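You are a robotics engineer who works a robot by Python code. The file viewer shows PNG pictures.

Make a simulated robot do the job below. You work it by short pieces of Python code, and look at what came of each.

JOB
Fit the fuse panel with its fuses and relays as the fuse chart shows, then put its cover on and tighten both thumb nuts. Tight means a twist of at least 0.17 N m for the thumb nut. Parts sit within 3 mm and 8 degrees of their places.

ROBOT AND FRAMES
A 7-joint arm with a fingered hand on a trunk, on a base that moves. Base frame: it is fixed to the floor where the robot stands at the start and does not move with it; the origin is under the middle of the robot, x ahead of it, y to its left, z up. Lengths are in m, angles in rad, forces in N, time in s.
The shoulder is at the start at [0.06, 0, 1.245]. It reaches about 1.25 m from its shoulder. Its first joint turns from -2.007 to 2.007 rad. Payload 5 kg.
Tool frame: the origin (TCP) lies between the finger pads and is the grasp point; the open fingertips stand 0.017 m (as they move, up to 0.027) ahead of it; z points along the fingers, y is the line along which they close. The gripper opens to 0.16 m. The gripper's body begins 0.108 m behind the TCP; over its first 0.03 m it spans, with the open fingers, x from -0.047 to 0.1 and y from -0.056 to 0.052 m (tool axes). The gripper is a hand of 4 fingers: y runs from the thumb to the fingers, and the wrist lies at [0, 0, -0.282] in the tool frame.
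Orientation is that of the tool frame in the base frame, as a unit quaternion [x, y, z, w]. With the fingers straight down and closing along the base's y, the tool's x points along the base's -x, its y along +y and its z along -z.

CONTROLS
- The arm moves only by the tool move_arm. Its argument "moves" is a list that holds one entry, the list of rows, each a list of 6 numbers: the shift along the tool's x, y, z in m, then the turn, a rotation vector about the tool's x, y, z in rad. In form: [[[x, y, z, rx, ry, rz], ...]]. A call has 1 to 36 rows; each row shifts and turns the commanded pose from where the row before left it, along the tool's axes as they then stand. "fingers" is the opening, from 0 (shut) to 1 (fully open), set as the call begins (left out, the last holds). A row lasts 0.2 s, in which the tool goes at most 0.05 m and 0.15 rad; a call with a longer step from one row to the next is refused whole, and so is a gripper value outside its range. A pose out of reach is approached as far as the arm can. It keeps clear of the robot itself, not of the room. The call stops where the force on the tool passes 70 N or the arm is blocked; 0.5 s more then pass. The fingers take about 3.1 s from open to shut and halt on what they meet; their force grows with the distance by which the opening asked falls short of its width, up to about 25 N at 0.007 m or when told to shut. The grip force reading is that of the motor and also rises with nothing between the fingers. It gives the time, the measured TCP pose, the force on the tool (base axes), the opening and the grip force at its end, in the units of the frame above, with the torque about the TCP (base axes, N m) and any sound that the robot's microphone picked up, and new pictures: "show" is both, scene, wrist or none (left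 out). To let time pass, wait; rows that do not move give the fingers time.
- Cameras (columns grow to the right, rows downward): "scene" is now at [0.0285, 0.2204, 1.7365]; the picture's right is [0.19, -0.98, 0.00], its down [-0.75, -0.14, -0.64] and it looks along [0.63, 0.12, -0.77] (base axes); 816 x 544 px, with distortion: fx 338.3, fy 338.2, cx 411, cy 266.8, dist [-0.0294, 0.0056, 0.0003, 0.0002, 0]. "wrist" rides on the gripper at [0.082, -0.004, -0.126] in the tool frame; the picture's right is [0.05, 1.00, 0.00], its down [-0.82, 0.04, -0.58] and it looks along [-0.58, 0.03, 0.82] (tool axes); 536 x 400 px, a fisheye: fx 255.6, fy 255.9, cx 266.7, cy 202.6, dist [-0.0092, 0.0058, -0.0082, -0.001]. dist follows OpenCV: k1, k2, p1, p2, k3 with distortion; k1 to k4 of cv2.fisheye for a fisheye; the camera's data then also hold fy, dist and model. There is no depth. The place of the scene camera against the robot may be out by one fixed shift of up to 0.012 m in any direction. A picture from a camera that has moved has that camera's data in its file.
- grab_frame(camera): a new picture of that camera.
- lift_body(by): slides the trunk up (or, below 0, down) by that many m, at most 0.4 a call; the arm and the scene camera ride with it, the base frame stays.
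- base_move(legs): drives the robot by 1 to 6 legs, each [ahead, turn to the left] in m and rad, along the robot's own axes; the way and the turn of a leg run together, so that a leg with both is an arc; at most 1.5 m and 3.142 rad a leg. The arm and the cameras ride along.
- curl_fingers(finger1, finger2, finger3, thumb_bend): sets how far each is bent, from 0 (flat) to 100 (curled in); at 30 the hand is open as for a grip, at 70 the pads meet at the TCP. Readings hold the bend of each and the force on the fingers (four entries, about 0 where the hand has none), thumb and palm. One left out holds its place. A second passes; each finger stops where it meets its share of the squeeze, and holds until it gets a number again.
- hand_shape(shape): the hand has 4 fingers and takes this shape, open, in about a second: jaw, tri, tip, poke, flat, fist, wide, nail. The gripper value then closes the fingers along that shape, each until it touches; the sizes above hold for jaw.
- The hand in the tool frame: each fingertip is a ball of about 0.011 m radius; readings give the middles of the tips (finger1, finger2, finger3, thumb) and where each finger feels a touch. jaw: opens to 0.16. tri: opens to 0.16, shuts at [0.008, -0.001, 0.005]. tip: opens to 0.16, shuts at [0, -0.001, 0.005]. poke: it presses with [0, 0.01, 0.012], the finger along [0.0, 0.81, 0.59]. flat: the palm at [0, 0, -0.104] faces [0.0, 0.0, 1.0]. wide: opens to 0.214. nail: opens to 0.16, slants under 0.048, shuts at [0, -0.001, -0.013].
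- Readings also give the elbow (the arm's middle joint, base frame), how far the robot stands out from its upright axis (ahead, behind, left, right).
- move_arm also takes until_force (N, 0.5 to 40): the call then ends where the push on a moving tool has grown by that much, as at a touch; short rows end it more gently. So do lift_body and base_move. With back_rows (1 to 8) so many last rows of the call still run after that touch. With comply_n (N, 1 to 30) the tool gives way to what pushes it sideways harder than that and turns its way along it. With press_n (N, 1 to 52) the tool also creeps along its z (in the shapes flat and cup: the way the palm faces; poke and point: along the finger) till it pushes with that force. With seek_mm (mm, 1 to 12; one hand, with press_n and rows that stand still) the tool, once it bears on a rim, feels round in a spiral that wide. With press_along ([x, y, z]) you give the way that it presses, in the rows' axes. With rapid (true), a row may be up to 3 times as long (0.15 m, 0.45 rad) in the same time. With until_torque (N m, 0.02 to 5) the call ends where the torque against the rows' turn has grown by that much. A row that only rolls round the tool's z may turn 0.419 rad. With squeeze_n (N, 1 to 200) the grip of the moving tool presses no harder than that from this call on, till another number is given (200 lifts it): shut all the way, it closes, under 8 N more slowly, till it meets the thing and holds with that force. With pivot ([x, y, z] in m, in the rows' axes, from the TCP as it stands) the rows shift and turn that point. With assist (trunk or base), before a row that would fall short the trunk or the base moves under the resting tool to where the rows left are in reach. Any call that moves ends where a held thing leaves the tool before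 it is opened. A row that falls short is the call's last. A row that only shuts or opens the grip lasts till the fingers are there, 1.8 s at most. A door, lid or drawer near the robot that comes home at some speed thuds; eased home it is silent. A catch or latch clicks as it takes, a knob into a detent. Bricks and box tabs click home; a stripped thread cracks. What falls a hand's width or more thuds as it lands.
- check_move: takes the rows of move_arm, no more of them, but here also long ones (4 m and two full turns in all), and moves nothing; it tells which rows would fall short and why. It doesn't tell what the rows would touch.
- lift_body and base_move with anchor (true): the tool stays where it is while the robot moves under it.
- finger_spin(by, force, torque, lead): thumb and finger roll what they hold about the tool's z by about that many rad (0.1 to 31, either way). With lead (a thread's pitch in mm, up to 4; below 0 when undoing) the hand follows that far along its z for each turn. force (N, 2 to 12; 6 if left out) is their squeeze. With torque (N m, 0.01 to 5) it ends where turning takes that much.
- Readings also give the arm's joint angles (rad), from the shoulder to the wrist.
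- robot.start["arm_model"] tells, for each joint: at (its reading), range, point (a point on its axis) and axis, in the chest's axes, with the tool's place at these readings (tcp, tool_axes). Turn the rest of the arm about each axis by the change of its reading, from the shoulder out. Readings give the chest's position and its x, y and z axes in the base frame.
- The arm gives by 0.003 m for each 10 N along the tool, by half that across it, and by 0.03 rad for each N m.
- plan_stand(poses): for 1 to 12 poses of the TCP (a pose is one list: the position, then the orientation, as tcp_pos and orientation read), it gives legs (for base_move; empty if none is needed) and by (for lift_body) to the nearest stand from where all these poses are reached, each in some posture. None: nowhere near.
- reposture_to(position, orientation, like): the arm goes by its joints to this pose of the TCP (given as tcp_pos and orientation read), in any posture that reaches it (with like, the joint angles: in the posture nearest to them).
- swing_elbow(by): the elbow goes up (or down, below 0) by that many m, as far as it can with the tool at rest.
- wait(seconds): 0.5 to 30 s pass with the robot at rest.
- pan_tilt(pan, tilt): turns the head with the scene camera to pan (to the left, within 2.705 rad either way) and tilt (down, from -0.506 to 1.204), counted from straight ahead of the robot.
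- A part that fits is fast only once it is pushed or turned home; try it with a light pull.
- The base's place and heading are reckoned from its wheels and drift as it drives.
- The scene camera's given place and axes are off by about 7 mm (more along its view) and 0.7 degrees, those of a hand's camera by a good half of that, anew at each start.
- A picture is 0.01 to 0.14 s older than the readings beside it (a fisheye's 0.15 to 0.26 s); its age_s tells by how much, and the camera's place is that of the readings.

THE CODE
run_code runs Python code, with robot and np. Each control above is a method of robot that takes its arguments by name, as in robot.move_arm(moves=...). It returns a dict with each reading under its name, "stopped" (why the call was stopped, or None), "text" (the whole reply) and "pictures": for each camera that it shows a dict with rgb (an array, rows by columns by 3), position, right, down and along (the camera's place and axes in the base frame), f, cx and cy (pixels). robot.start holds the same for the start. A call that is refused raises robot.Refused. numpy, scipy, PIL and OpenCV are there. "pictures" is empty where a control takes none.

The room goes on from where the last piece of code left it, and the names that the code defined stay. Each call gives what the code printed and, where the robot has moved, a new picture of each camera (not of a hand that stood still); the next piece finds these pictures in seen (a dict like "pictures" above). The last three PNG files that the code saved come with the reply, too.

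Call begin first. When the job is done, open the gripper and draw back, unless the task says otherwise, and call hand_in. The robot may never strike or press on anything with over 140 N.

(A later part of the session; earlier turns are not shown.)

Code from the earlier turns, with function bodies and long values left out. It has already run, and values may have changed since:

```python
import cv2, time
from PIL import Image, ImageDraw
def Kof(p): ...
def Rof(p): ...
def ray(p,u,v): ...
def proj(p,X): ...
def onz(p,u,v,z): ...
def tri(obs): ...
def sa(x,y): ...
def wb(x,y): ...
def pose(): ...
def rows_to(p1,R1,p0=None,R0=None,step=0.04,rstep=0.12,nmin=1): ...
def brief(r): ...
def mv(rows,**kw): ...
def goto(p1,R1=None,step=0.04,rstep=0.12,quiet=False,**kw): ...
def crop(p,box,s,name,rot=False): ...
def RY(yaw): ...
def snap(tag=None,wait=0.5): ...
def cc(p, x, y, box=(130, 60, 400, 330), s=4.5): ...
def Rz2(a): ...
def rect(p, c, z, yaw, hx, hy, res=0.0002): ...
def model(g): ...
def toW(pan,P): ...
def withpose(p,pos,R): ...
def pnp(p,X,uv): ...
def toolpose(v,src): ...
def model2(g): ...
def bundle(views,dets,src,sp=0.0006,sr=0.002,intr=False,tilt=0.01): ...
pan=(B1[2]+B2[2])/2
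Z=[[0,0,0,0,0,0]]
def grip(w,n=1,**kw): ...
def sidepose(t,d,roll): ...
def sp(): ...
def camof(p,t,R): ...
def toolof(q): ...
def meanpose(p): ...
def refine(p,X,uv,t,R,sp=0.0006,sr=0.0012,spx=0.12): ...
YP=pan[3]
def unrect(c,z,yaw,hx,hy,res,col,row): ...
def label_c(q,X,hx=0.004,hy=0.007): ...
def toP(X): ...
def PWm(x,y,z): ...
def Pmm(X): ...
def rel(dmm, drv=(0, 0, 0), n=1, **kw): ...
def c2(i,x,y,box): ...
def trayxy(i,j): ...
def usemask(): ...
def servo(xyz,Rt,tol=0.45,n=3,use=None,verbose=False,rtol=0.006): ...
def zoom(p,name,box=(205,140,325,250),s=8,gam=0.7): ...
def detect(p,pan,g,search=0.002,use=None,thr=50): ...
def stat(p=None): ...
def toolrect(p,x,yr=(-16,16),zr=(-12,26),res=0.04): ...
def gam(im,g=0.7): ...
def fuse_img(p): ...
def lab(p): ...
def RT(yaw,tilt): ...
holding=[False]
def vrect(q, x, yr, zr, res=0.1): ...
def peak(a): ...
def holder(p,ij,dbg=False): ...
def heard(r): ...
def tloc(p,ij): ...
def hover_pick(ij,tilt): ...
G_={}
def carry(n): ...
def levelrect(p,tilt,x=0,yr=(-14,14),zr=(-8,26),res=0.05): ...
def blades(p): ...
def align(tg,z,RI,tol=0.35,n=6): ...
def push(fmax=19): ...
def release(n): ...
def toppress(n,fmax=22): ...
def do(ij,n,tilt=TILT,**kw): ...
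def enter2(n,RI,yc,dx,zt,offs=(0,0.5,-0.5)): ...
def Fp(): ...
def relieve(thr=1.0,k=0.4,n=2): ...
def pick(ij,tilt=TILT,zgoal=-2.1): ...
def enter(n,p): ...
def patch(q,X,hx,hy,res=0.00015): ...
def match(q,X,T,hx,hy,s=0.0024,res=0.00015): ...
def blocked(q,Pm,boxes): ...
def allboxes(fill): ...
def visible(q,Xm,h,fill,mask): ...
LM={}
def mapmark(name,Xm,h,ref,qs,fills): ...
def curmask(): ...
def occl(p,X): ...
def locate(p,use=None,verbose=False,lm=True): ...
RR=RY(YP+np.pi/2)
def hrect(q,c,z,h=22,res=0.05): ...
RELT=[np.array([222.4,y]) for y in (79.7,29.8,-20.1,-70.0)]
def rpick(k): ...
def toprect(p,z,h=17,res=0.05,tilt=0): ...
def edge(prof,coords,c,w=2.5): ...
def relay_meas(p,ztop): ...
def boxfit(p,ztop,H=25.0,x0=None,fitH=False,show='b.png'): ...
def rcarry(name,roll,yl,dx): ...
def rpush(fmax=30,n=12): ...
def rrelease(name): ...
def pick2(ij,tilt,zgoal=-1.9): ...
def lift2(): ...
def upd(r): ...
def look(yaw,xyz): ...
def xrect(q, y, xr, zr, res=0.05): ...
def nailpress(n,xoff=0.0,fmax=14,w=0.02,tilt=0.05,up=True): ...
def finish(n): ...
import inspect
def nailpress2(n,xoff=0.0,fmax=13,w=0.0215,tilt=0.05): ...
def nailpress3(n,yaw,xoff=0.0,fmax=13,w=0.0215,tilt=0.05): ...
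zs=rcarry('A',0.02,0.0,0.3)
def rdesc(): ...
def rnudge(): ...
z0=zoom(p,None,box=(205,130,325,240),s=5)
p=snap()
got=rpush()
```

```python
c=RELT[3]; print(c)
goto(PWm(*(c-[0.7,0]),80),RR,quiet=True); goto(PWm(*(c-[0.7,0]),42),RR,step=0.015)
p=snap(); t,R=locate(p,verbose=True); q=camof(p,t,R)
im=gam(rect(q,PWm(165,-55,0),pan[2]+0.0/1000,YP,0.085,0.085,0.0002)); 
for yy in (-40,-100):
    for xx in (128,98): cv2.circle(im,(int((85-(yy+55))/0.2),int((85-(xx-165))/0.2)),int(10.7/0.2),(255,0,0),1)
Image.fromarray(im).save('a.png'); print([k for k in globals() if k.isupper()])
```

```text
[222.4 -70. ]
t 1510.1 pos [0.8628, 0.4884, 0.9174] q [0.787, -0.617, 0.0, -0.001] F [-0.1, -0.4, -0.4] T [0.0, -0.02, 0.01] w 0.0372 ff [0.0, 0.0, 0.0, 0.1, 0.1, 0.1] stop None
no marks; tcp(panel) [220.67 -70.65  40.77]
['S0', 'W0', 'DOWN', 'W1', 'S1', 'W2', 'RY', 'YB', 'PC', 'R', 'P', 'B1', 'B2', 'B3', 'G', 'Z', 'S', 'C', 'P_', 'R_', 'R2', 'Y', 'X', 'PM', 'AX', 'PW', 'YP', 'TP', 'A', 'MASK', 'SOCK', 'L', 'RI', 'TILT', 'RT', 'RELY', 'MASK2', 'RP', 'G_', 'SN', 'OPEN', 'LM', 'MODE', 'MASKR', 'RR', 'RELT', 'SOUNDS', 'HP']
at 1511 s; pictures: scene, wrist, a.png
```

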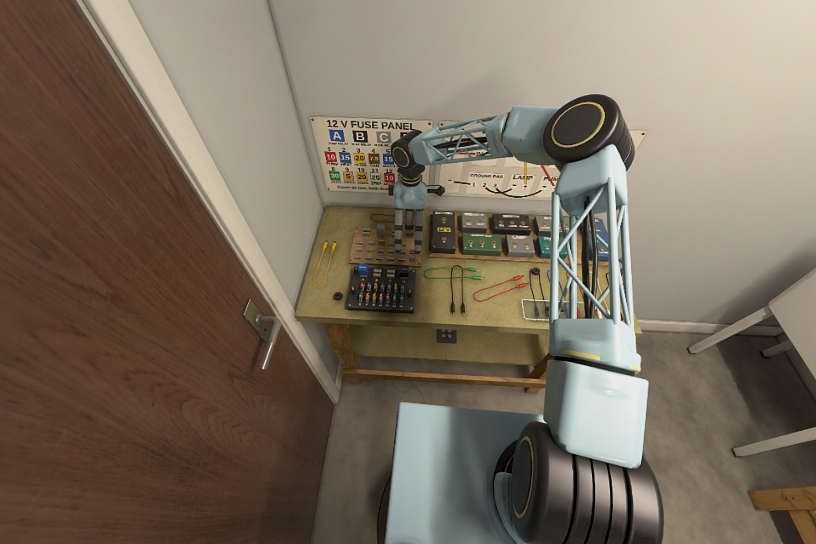

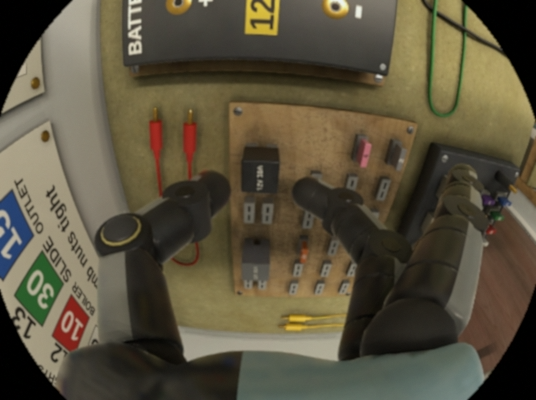

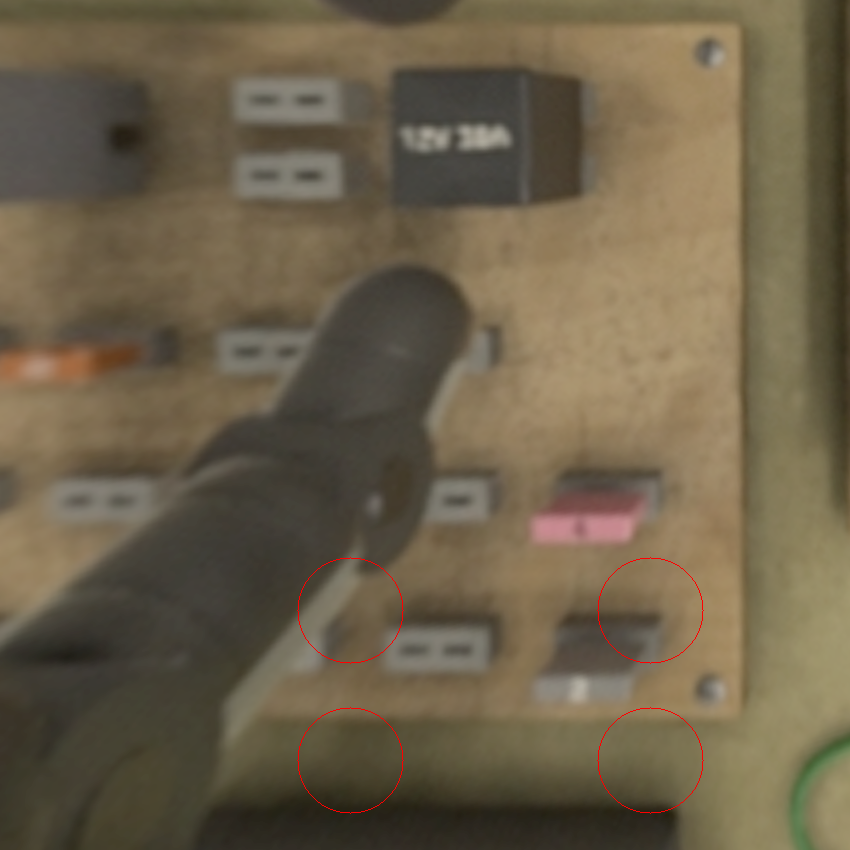

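```python
print({k:(Pmm(v['X']).round(1).tolist(),v['h'],v['T'].shape) for k,v in LM.items()})
import types
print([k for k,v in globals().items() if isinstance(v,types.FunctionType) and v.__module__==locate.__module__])
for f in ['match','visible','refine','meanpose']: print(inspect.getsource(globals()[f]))
```

```text
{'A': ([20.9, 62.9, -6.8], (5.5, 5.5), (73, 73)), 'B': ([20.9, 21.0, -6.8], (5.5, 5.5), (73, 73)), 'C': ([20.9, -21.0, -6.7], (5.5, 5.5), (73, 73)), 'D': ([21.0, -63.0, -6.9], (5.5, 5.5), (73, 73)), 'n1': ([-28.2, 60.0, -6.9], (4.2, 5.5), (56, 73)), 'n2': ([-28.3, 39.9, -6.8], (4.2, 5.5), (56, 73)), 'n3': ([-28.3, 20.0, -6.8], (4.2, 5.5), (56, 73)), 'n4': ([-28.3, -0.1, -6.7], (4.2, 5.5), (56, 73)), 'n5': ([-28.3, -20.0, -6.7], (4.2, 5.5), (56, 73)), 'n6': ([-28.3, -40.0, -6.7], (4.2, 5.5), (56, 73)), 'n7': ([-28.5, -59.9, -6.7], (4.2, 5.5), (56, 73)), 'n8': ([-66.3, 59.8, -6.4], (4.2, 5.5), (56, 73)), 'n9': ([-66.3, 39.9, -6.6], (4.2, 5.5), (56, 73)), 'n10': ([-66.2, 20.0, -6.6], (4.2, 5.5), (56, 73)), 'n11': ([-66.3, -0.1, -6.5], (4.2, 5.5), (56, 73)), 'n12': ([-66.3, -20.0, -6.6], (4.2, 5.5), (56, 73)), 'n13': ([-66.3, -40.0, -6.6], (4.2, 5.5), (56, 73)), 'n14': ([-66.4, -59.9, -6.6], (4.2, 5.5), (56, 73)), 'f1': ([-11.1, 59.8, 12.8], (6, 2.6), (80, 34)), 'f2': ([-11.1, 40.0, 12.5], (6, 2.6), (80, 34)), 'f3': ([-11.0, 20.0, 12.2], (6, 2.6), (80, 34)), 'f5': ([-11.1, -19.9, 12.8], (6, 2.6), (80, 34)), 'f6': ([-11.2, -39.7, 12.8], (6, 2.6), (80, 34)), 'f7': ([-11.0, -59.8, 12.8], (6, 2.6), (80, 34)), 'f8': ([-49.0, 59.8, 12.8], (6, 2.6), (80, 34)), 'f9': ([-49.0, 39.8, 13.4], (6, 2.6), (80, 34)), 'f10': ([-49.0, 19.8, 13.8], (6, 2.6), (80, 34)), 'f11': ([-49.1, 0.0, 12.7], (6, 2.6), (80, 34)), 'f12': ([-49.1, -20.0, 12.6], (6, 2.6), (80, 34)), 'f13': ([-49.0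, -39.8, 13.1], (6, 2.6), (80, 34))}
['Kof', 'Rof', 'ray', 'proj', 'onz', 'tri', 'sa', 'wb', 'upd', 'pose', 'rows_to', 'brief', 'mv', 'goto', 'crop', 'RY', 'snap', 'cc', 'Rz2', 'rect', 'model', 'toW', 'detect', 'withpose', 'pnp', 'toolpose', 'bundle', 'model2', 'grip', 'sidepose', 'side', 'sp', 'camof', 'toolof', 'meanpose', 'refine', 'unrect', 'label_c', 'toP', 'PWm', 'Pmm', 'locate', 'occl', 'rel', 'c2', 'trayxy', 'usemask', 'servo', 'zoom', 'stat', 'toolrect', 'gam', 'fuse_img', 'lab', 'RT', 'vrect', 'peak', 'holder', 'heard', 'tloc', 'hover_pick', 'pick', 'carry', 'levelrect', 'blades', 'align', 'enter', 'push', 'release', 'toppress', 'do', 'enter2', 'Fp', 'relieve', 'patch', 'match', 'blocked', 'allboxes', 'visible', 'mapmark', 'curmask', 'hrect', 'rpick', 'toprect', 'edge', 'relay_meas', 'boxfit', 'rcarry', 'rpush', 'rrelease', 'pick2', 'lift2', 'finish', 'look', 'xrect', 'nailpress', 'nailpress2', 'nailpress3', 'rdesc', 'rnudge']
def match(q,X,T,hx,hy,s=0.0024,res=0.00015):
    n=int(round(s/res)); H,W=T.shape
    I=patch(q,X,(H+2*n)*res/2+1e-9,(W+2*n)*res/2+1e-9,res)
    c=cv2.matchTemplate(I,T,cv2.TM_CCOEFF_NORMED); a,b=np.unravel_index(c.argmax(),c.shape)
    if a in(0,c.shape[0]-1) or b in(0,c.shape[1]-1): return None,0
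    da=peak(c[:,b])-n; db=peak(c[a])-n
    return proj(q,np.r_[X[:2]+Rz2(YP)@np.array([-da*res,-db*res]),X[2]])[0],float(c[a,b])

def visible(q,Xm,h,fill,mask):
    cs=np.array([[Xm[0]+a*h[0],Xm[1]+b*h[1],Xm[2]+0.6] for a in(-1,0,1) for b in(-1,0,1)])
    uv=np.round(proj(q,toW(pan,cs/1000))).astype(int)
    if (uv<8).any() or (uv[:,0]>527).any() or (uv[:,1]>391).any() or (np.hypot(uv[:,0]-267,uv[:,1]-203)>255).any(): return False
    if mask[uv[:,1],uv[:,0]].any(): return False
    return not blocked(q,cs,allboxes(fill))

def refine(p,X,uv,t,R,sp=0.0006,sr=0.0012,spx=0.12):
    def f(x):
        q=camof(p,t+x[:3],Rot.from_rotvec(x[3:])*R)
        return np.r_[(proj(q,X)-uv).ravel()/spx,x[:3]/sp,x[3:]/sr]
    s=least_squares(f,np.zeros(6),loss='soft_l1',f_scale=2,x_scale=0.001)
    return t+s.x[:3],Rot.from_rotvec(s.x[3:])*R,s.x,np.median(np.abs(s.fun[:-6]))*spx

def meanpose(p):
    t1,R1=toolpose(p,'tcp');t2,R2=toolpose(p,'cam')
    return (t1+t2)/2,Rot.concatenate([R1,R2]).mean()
at 1511 s; pictures: none, as the robot has not moved
```

```python
RR0=RY(YP+np.pi/2); RR=RT(YP+np.pi/2,-0.055)
print(RR.apply([0,0.094,0.015]))
def rpick(k,zg=14.5,xo=0.5):
    c=RELT[k]; tg=c-np.array([xo,0])
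    goto(PWm(*tg,40),RR,quiet=True)
    align(tg,36,RR,tol=0.7,n=2)
    r=rel((0,0,zg-34),n=10,until_force=5); assert not r['stopped']
    p,P=align(tg,zg,RR,tol=0.5,n=3); stat(); G_['pre']=p
    grip(0.015,n=1,squeeze_n=4); r=grip(0.015,n=1,squeeze_n=18); upd(robot.wait(seconds=0.5)); stat()
    upd(robot.curl_fingers(finger1=0,finger3=0)); mv(Z*2,squeeze_n=200); upd(robot.wait(seconds=0.7)); stat(); relieve(1.2,0.3,3)
    p0=snap(); P=Pmm(locate(p0,verbose=True)[0]); stat(); G_.update(P=P,c=c,p0=p0)
    for i in range(2):
        r=rel((0,0,4),n=3); upd(robot.wait(seconds=0.7)); stat(); relieve(1.2,0.3,1)
    r=rel((0,0,12),n=4); p1=snap(); stat(); holding[0]=True; G_['p1']=p1
    Image.fromarray(np.hstack([zoom(p0,None,box=(205,140,325,240),s=6),zoom(p1,None,box=(205,140,325,240),s=6)])).save('a.png')
rpick(3)
x0=boxfit(G_['p0'],G_['P'][2]-17.2,H=23.3,x0=np.array([0,0,-2.7,0.055,0,0,0]),show=None)
x=boxfit(G_['p1'],G_['P'][2]-17.2,H=23.3,x0=np.array([0,0,-2.7,0.055,0,0,0]))
```

```text
[-0.092  -0.0226 -0.0098]
  aligned [221.95 -69.57  36.11] err [-0.05 -0.43 -0.11] n 0 it 2
  aligned [221.83 -70.57  14.59] err [ 0.07  0.57 -0.09] n 1 it 3
  F [-0.39, -0.23, 0.42] T [0.02, 0.0, 0.04] ff [0.1, 0.0, 0.1, 0.1, 0.0, 0.0] gf 0.1 w 0.0372 bend [1.0, 61.0, 1.0, 61.0] touch None 
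  F [-0.55, 0.28, -0.25] T [0.0, 0.0, -0.01] ff [0.0, 15.9, 0.1, 0.0, 15.3, 0.1] gf 18.2 w 0.0219 bend [26.0, 65.0, 26.0, 64.0] touch [None, [0.0006, 0.0131, 0.0061], None, [-0.0001, -0.0129, 0.004]] 
  F [-0.21, -0.51, -0.1] T [0.02, 0.0, -0.03] ff [0.0, 15.9, 0.0, 0.1, 15.5, 0.0] gf 15.7 w 0.1382 bend [1.0, 65.0, 3.0, 64.0] touch [None, [-0.0003, 0.0123, 0.0062], None, [-0.0005, -0.0129, 0.0046]] 
no marks; tcp(panel) [221.71 -70.55  14.49]
  F [-0.54, -0.07, -0.13] T [0.0, 0.0, 0.0] ff [0.1, 15.7, 0.0, 0.0, 15.4, 0.1] gf 15.1 w 0.1382 bend [1.0, 65.0, 3.0, 64.0] touch [None, [0.0005, 0.0129, 0.006], None, [-0.0009, -0.0134, 0.004]] 
  F [-2.77, -0.77, -0.67] T [0.02, 0.01, -0.02] ff [0.0, 16.8, 0.1, 0.1, 15.9, 0.0] gf 16.5 w 0.1379 bend [1.0, 65.0, 3.0, 64.0] touch [None, [0.0004, 0.0127, 0.0057], None, [-0.0005, -0.0127, 0.0037]] 
  relieve [-2.9 -0.1 -0.7] -> [-1.6 -0.4 -0.6]
  F [-0.66, 0.14, 0.13] T [0.0, 0.02, 0.0] ff [0.1, 16.7, 0.0, 0.1, 16.1, 0.0] gf 16.7 w 0.1379 bend [1.0, 65.0, 3.0, 64.0] touch [None, [-0.0003, 0.0123, 0.0061], None, [0.0006, -0.0122, 0.0036]] 
  F [-0.28, 0.14, -0.07] T [0.01, -0.01, 0.0] ff [0.0, 16.5, 0.1, 0.0, 16.5, 0.0] gf 16.4 w 0.1379 bend [1.0, 65.0, 3.0, 64.0] touch [None, [-0.0004, 0.0132, 0.0057], None, [0.0002, -0.0133, 0.0048]] 
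box [ 0.417 -0.427 -1.428  0.021 -0.009 -0.     0.001] sd [0.296 0.139 0.396 0.015 0.01  0.011 0.05 ] rms 1.06 blade centre [ 0.15 -1.1  29.86]
box [ 0.887 -0.015 -2.287  0.041 -0.018  0.008  0.004] sd [0.262 0.135 0.305 0.015 0.009 0.011 0.05 ] rms 1.0 blade centre [ 0.34 -1.31 28.98]
at 1531 s; pictures: scene, wrist, a.png, b.png
```

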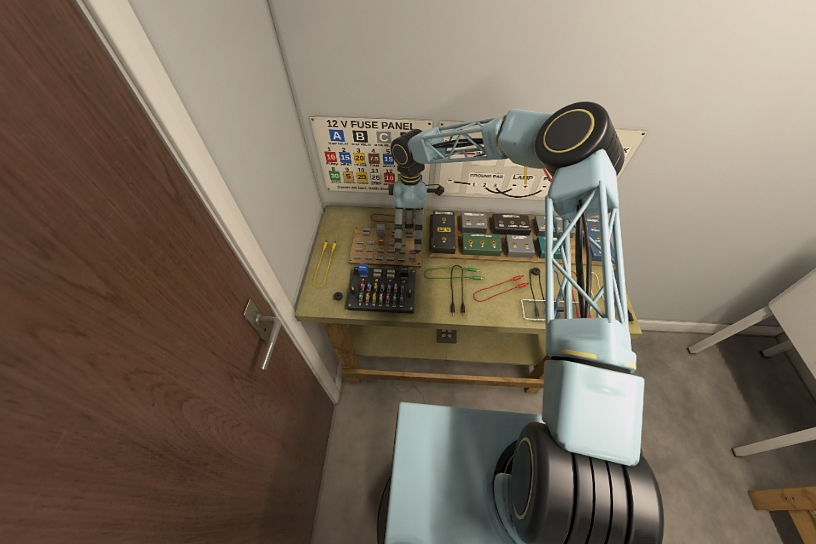

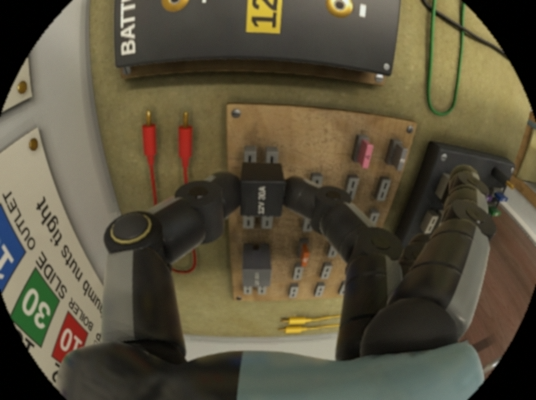

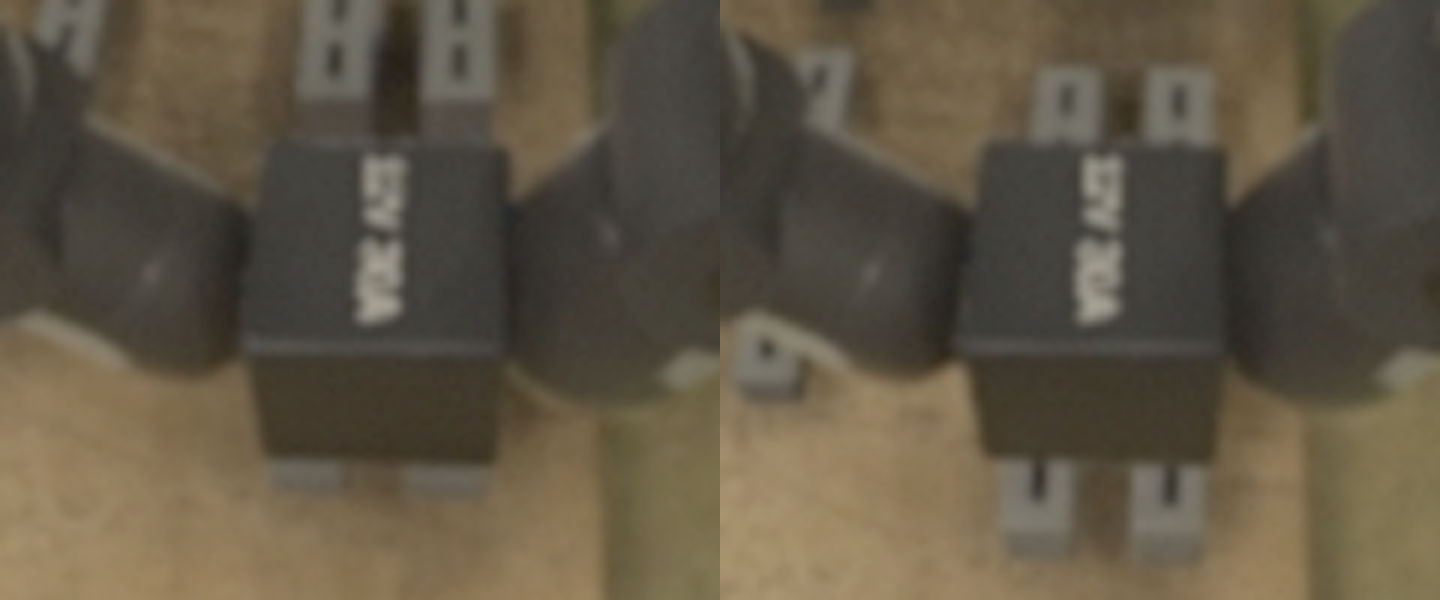

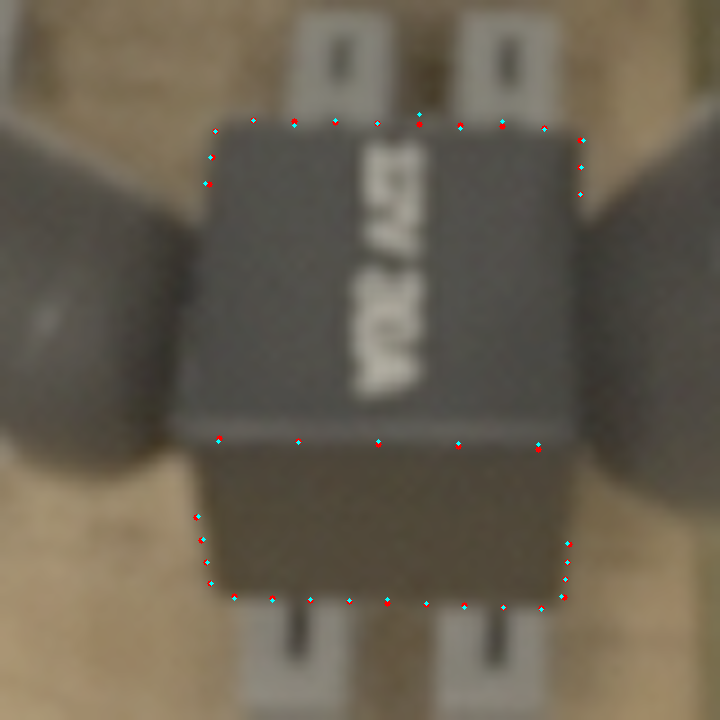

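```python
zs=rcarry('B',0.04,-0.1,0.0)
p,P=rdesc(); z0=zoom(p,None,box=(205,130,325,240),s=5)
o=rnudge(); Image.fromarray(np.hstack(zs+[z0])).save('a.png')
```

```text
aligned [42.57 20.97 46.31] err [-0.6   0.03 -0.31] n 13 it 2
  F [0.31, -0.43, -0.18] T [0.03, 0.01, 0.02] ff [0.0, 16.3, 0.1, 0.0, 16.3, 0.1] gf 16.4 w 0.1379 bend [1.0, 65.0, 3.0, 64.0] touch [None, [0.0002, 0.0123, 0.0056], None, [0.0001, -0.0128, 0.0046]] 
  aligned [42.37 21.11 39.13] err [-0.4  -0.11 -0.13] n 11 it 4
  down [42.47 21.32 37.77] [ 0.6 -0.2 -0.4] None
  down [42.54 21.65 35.21] [-0.8 -0.2  0.8] None
  down [42.55 21.79 34.58] [-0.2 -0.3  2.6] None
  nudge 1.5 [42.57 21.19 34.05] [-1.  -0.4  4.3]
  nudge -3 [41.7  21.09 34.16] [3.3 0.2 2.8]
  nudge 1.5 [41.84 21.29 33.72] [ 1.8 -0.1  3.9]
at 1551 s; pictures: scene, wrist, a.png
```

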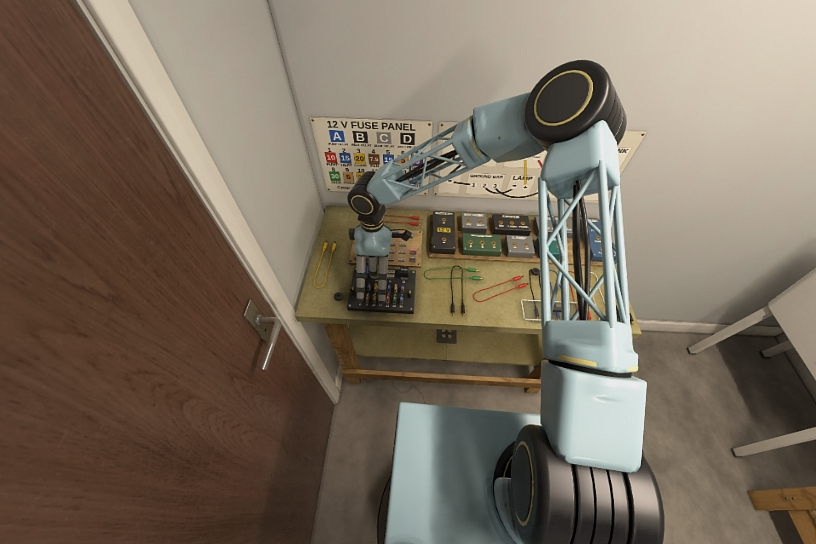

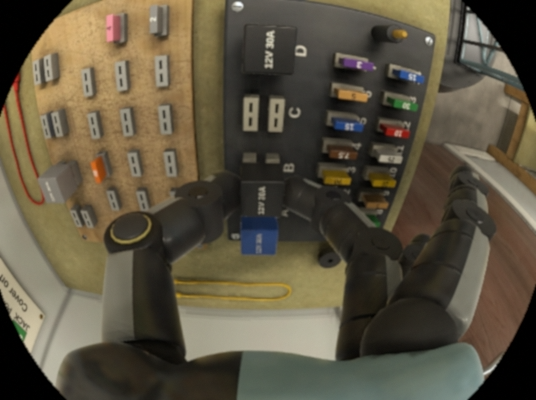

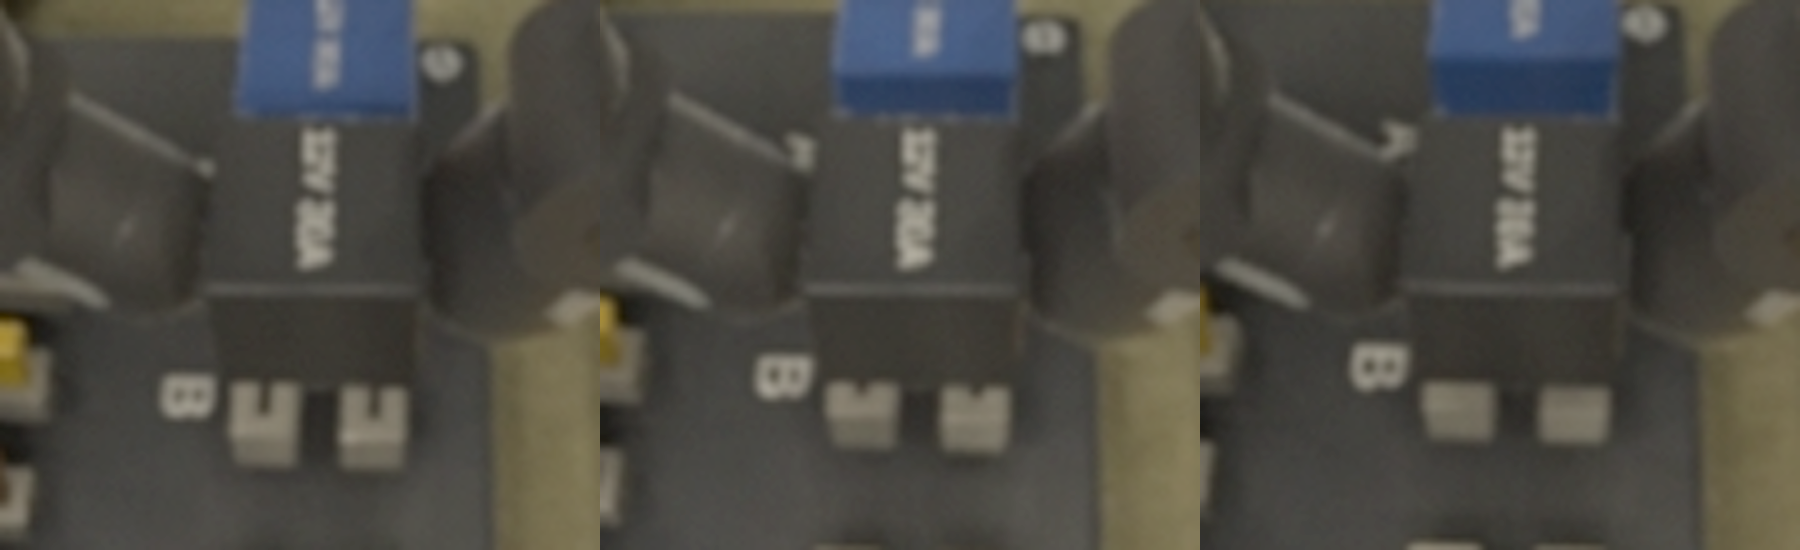

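```python
rel((0.9,0,0),n=1)
got=rpush(fmax=25); print(got)
if got: rrelease('B')
```

```text
push [42.5 21.6 32.6] [-0.5 -0.5  5.9] 17.7 17.3 [[0.0001, 0.0125, 0.0051], [0.0005, -0.0126, 0.0042]] []
  push [42.5 21.9 31.4] [-0.7 -0.7  9.3] 18.8 18.1 [[-0.0002, 0.0125, 0.0054], [0.0005, -0.0129, 0.0034]] []
  push [42.6 21.5 30.4] [-0.9 -0.5 12. ] 19.5 18.6 [[0.0005, 0.0133, 0.0045], [0.0004, -0.0135, 0.0042]] []
  push [42.5 22.  29.5] [ 0.9 -1.4 14.5] 19.5 20.2 [[-0.0002, 0.013, 0.0049], [0.001, -0.0126, 0.0036]] []
   >> 1558.6 heard: snap
  push [42.4 21.5 25.9] [ 1.6 -0.1 12.9] 19.3 20.7 [[-0.0002, 0.0129, 0.0055], [-0.0005, -0.0126, 0.0038]] ['heard: snap']
True
  F [0.96, -0.39, 2.0] T [0.0, 0.0, 0.01] ff [0.0, 0.0, 0.0, 0.1, 0.1, 0.0] gf 0.1 w 0.0356 bend [1.0, 61.0, 2.0, 61.0] touch None
at 1564 s; pictures: scene, wrist, a.png
```

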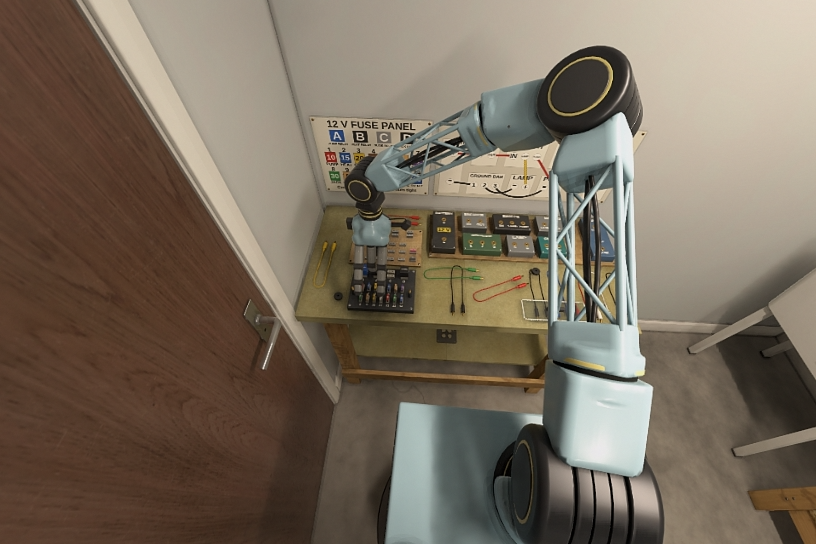

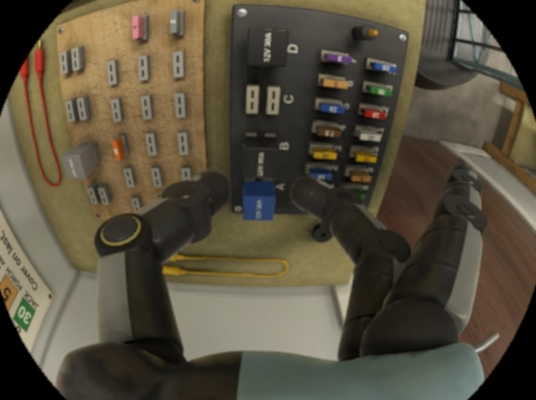

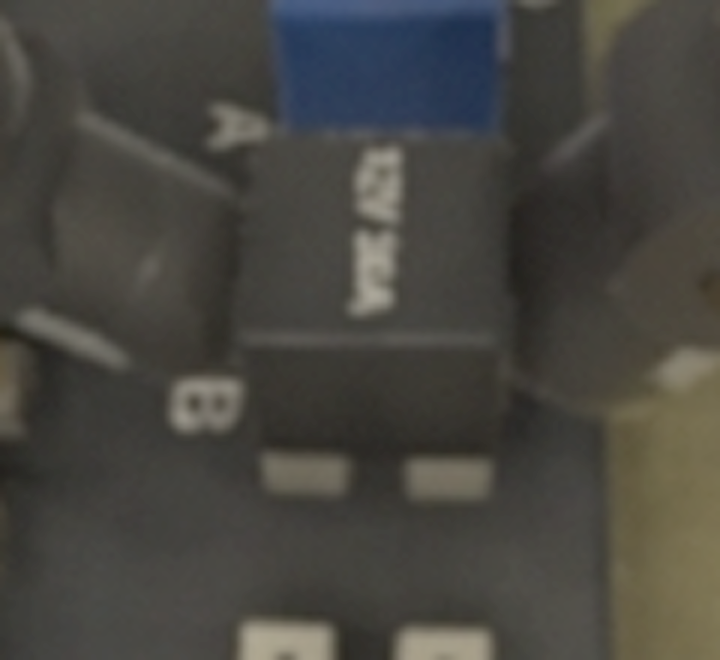

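```python
c=RELT[1]; RR=RT(YP+np.pi/2,-0.04)
goto(PWm(*(c-[0.7,0]),80),RR,quiet=True); goto(PWm(*(c-[0.7,0]),45),RR,step=0.015)
p=snap(); t,R=locate(p,verbose=True); q=camof(p,t,R)
Image.fromarray(hrect(q,c,17.2,h=30,res=0.08)).save('c.png')
rpick(1,zg=14,xo=0.6)
x0=boxfit(G_['p0'],G_['P'][2]-17.2,H=23.3,x0=np.array([0,0,-3.2,0.04,0,0,0]),show=None)
x=boxfit(G_['p1'],G_['P'][2]-17.2,H=23.3,x0=np.array([0,0,-3.2,0.04,0,0,0]))
```

```text
t 1566.0 pos [0.8393, 0.5878, 0.921] q [0.786, -0.618, -0.01, 0.015] F [0.4, -0.4, -0.4] T [-0.01, 0.01, 0.01] w 0.0356 ff [0.1, 0.0, 0.0, 0.0, 0.1, 0.1] stop None
slots 4 marks 2 corr [ 0.7  0.  -0.5  0.3 -0.   0.4] px 0.025 tcp(panel) [221.46  29.78  45.73]
  aligned [221.42  29.53  35.8 ] err [0.38 0.27 0.2 ] n 5 it 1
  aligned [221.38  29.56  13.86] err [0.42 0.24 0.14] n 5 it 2
  F [0.03, -0.2, -0.01] T [0.0, -0.01, 0.01] ff [0.0, 0.0, 0.1, 0.0, 0.0, 0.1] gf 0.1 w 0.0356 bend [1.0, 61.0, 2.0, 61.0] touch None 
  F [1.03, 0.18, -0.06] T [0.01, -0.02, 0.01] ff [0.0, 16.6, 0.0, 0.1, 17.7, 0.0] gf 18.2 w 0.0202 bend [23.0, 65.0, 26.0, 65.0] touch [None, [-0.0005, 0.0128, 0.0068], None, [0.0005, -0.0131, 0.0048]] 
  F [1.27, 0.61, -0.03] T [0.01, -0.04, -0.01] ff [0.1, 16.6, 0.0, 0.1, 17.8, 0.1] gf 17.5 w 0.138 bend [0.0, 65.0, 0.0, 65.0] touch [None, [0.0, 0.0128, 0.0057], None, [0.0, -0.0122, 0.0046]] 
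  relieve [ 1.4  0.3 -0. ] -> [ 1.4 -0.5 -0.1]
  relieve [ 1.4 -0.5 -0.1] -> [1.2 0.  0.1]
  relieve [1.2 0.  0.1] -> [-1.1  0.7  0.2]
slots 3 marks 1 corr [-0.   0.8  0.2  0.1  0.3 -0.3] px 0.037 tcp(panel) [222.8   29.12  13.97]
  F [-2.39, 1.16, 0.17] T [0.04, 0.05, 0.0] ff [0.0, 18.0, 0.0, 0.0, 16.2, 0.0] gf 16.6 w 0.1379 bend [0.0, 65.0, 0.0, 65.0] touch [None, [0.0001, 0.0139, 0.0062], None, [0.0007, -0.0126, 0.0044]] 
  F [-0.29, 0.29, -0.34] T [-0.03, 0.02, 0.02] ff [0.1, 17.3, 0.1, 0.0, 17.2, 0.1] gf 17.2 w 0.138 bend [0.0, 65.0, 0.0, 65.0] touch [None, [-0.0007, 0.0139, 0.0058], None, [0.0001, -0.0139, 0.0037]] 
  F [-0.03, 0.27, -0.29] T [-0.03, -0.01, -0.03] ff [0.0, 17.4, 0.1, 0.0, 16.9, 0.0] gf 17.4 w 0.1379 bend [0.0, 65.0, 0.0, 65.0] touch [None, [0.0003, 0.0124, 0.0062], None, [-0.0001, -0.0141, 0.0044]] 
  F [0.34, -0.09, -0.29] T [0.02, 0.01, 0.0] ff [0.0, 17.3, 0.0, 0.0, 17.3, 0.0] gf 17.5 w 0.138 bend [0.0, 65.0, 0.0, 65.0] touch [None, [0.0, 0.0129, 0.006], None, [0.0, -0.0122, 0.0039]] 
box [ 0.591  0.964 -4.346  0.062 -0.005 -0.007  0.02 ] sd [0.46  0.174 0.452 0.018 0.019 0.015 0.056] rms 1.63 blade centre [ 0.42 -0.99 26.89]
box [-0.508  1.446 -3.455  0.124  0.065  0.032  0.02 ] sd [0.309 0.131 0.317 0.015 0.014 0.013 0.055] rms 0.88 blade centre [ 1.59 -2.38 27.54]
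at 1587 s; pictures: scene, wrist, c.png, a.png, b.png
```

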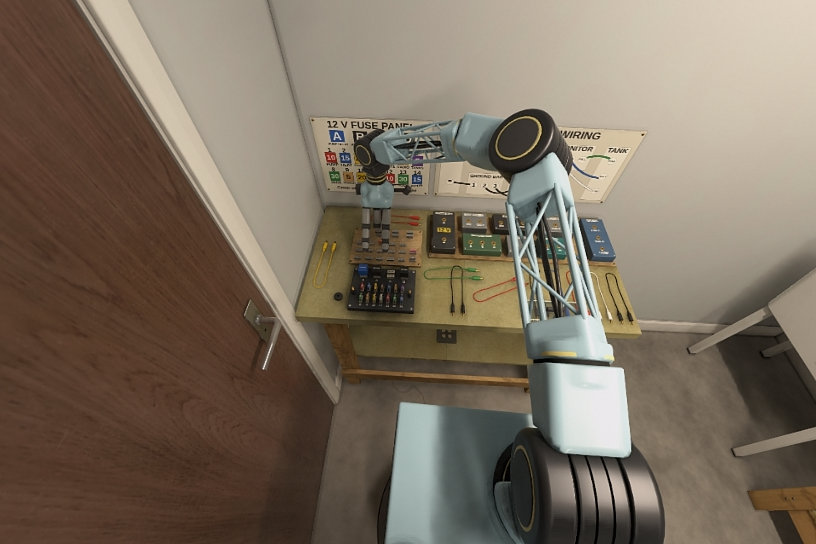

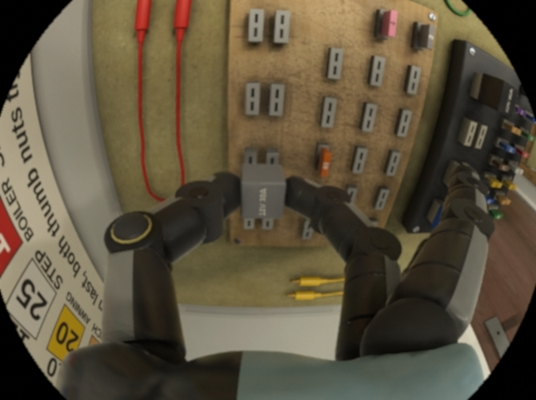

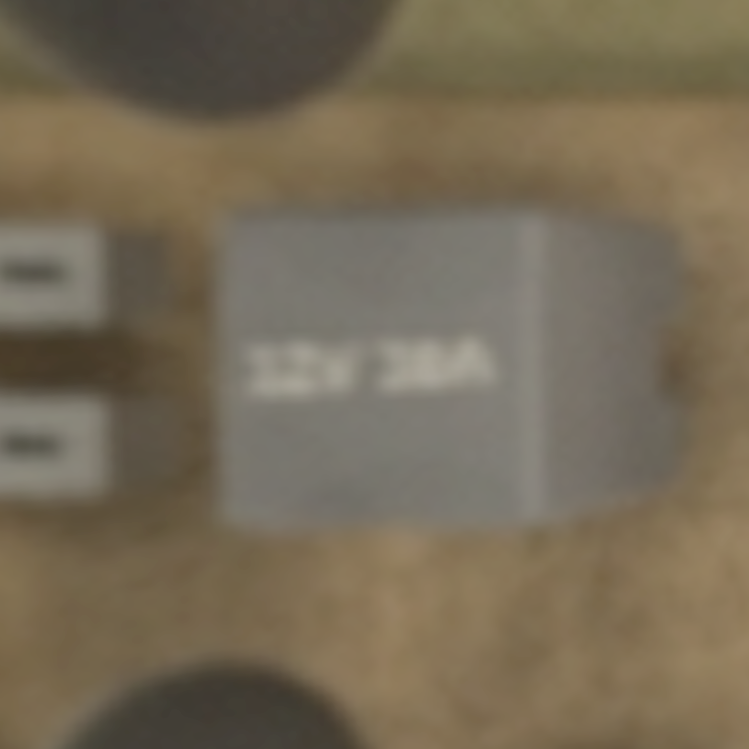

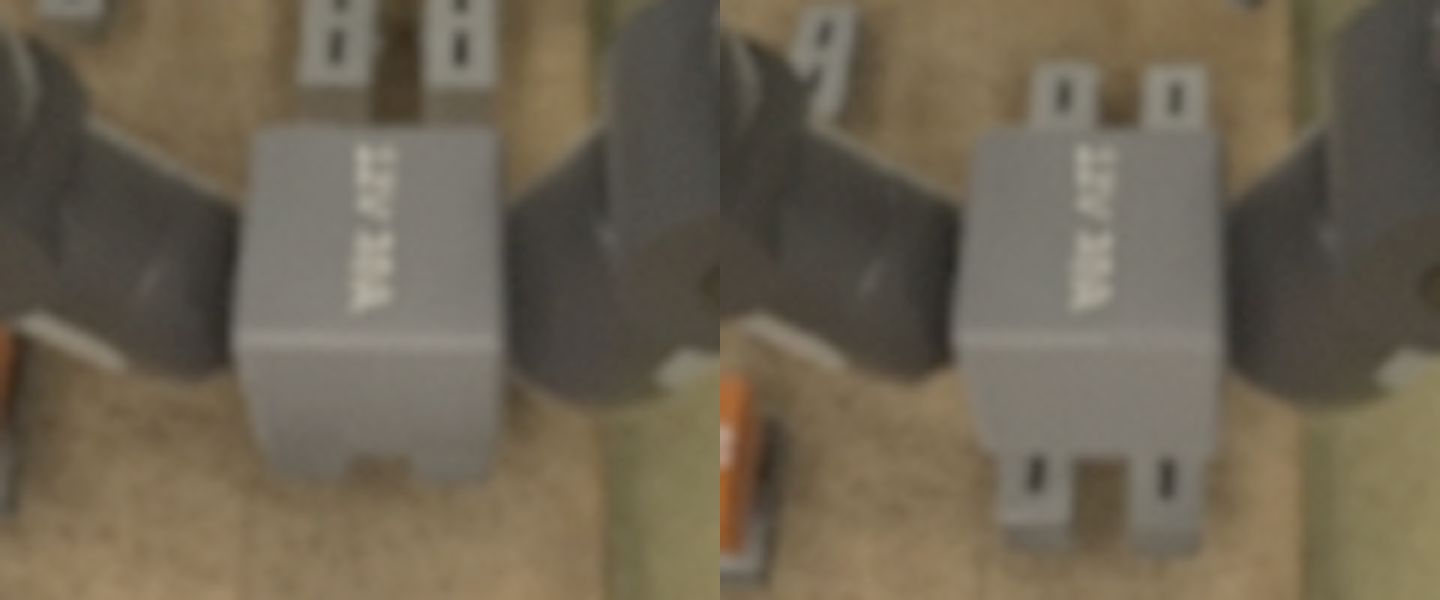

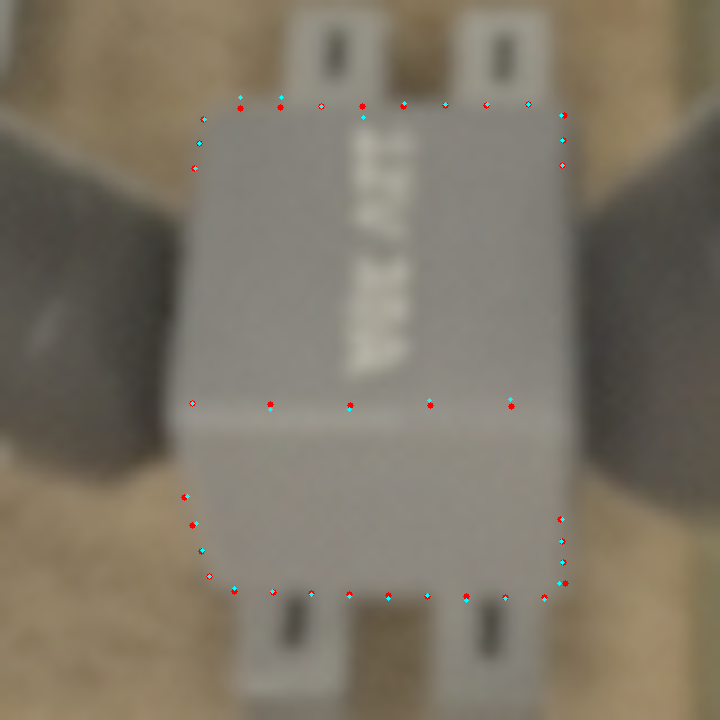

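```python
r=rel((0,0,82-Pmm(pose()[0])[2]),n=4)
goto(PWm(15,20,82),RR,step=0.02,quiet=True); goto(PWm(12,35,70),RR,step=0.02,quiet=True)
p=snap(); zoom(p,'a.png',box=(205,140,325,240),s=6)
x=boxfit(p,G_['P'][2]-17.2,H=23.3,x0=np.array([0.3,0.9,-3.2,0.07,0,0,0]))
p=snap(); x=boxfit(p,G_['P'][2]-17.2,H=23.3,x0=np.array([0.3,0.9,-3.2,0.07,0,0,0]))
```

```text
box [ 1.764  0.32  -5.393  0.068 -0.015  0.013 -0.002] sd [0.307 0.128 0.353 0.013 0.011 0.01  0.05 ] rms 1.12 blade centre [ 1.29 -1.8  25.83]
box [ 1.854  0.247 -5.495  0.06  -0.018  0.006 -0.004] sd [0.3   0.119 0.346 0.012 0.011 0.009 0.05 ] rms 1.16 blade centre [ 1.29 -1.62 25.74]
at 1592 s; pictures: scene, wrist, a.png, b.png
```

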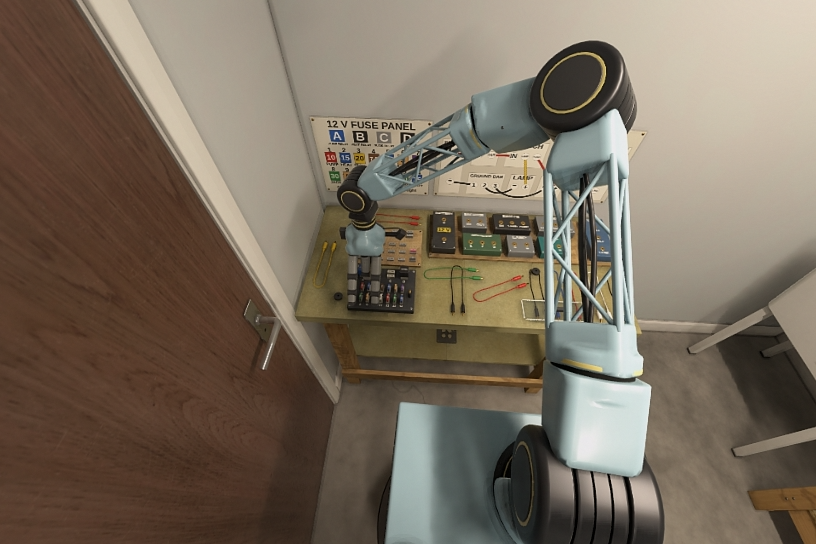

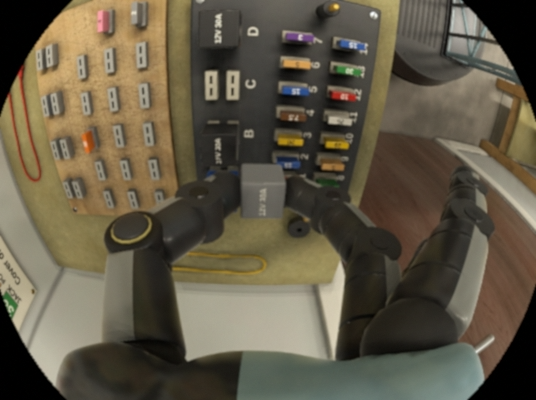

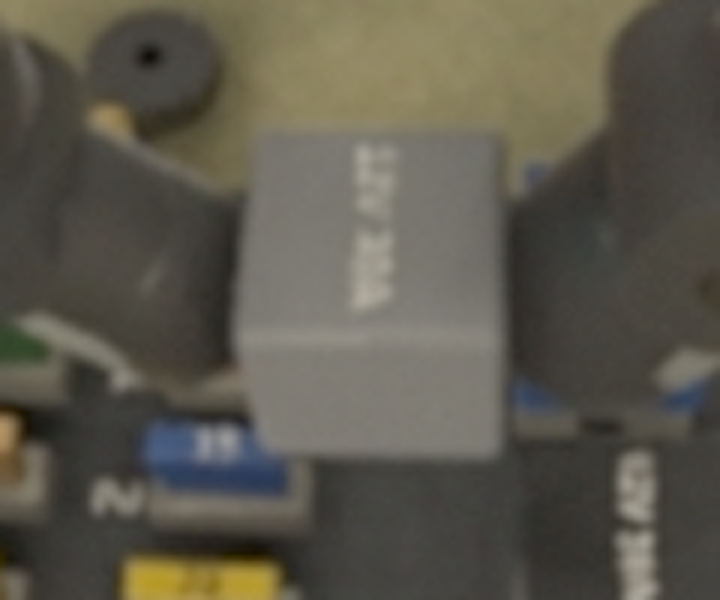

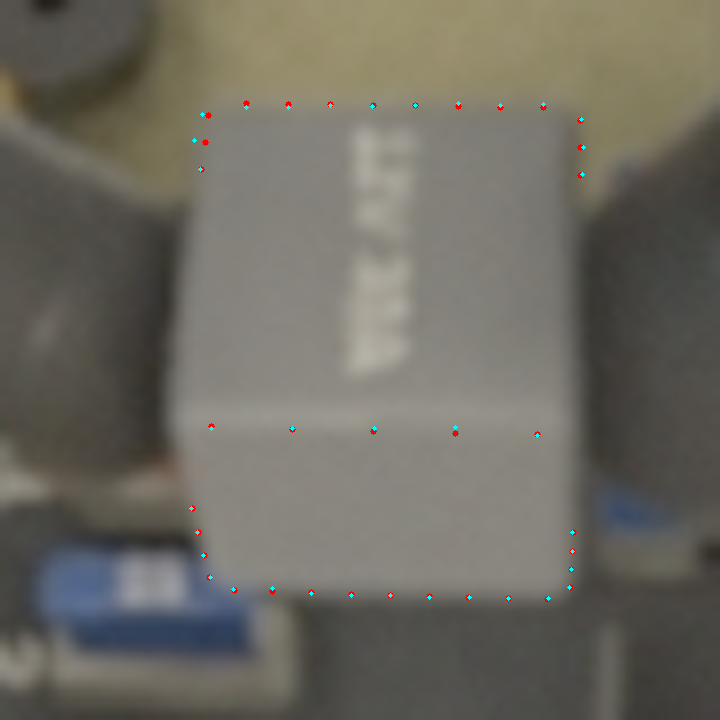

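```python
zs=rcarry('C',0.06,0.3,0.1)
p,P=rdesc(); z0=zoom(p,None,box=(205,130,325,240),s=5)
o=rnudge(); Image.fromarray(np.hstack(zs+[z0])).save('a.png')
```

```text
aligned [ 42.36 -21.04  46.54] err [ 0.01  0.14 -0.54] n 9 it 1
  F [-0.19, -0.17, -0.08] T [0.02, 0.0, 0.01] ff [0.1, 17.2, 0.1, 0.1, 17.2, 0.0] gf 17.1 w 0.138 bend [0.0, 65.0, 0.0, 65.0] touch [None, [0.0003, 0.0135, 0.006], None, [0.0001, -0.014, 0.0041]] 
  aligned [ 42.56 -20.98  39.03] err [-0.19  0.08 -0.03] n 7 it 1
  down [ 41.9  -20.53  35.95] [ 0.   0.1 -0.2] None
  down [ 42.03 -21.09  34.43] [-1.   0.5  0.1] None
  down [ 42.22 -21.19  32.89] [-0.4 -0.3  3.4] None
  nudge 1.5 [ 42.5  -21.08  32.79] [-2.3 -0.7  2.9]
  nudge -3 [ 41.65 -20.95  32.57] [2.  0.4 3.1]
  nudge 1.5 [ 42.07 -21.    32.39] [-0.1 -0.3  3.2]
at 1607 s; pictures: scene, wrist, a.png
```

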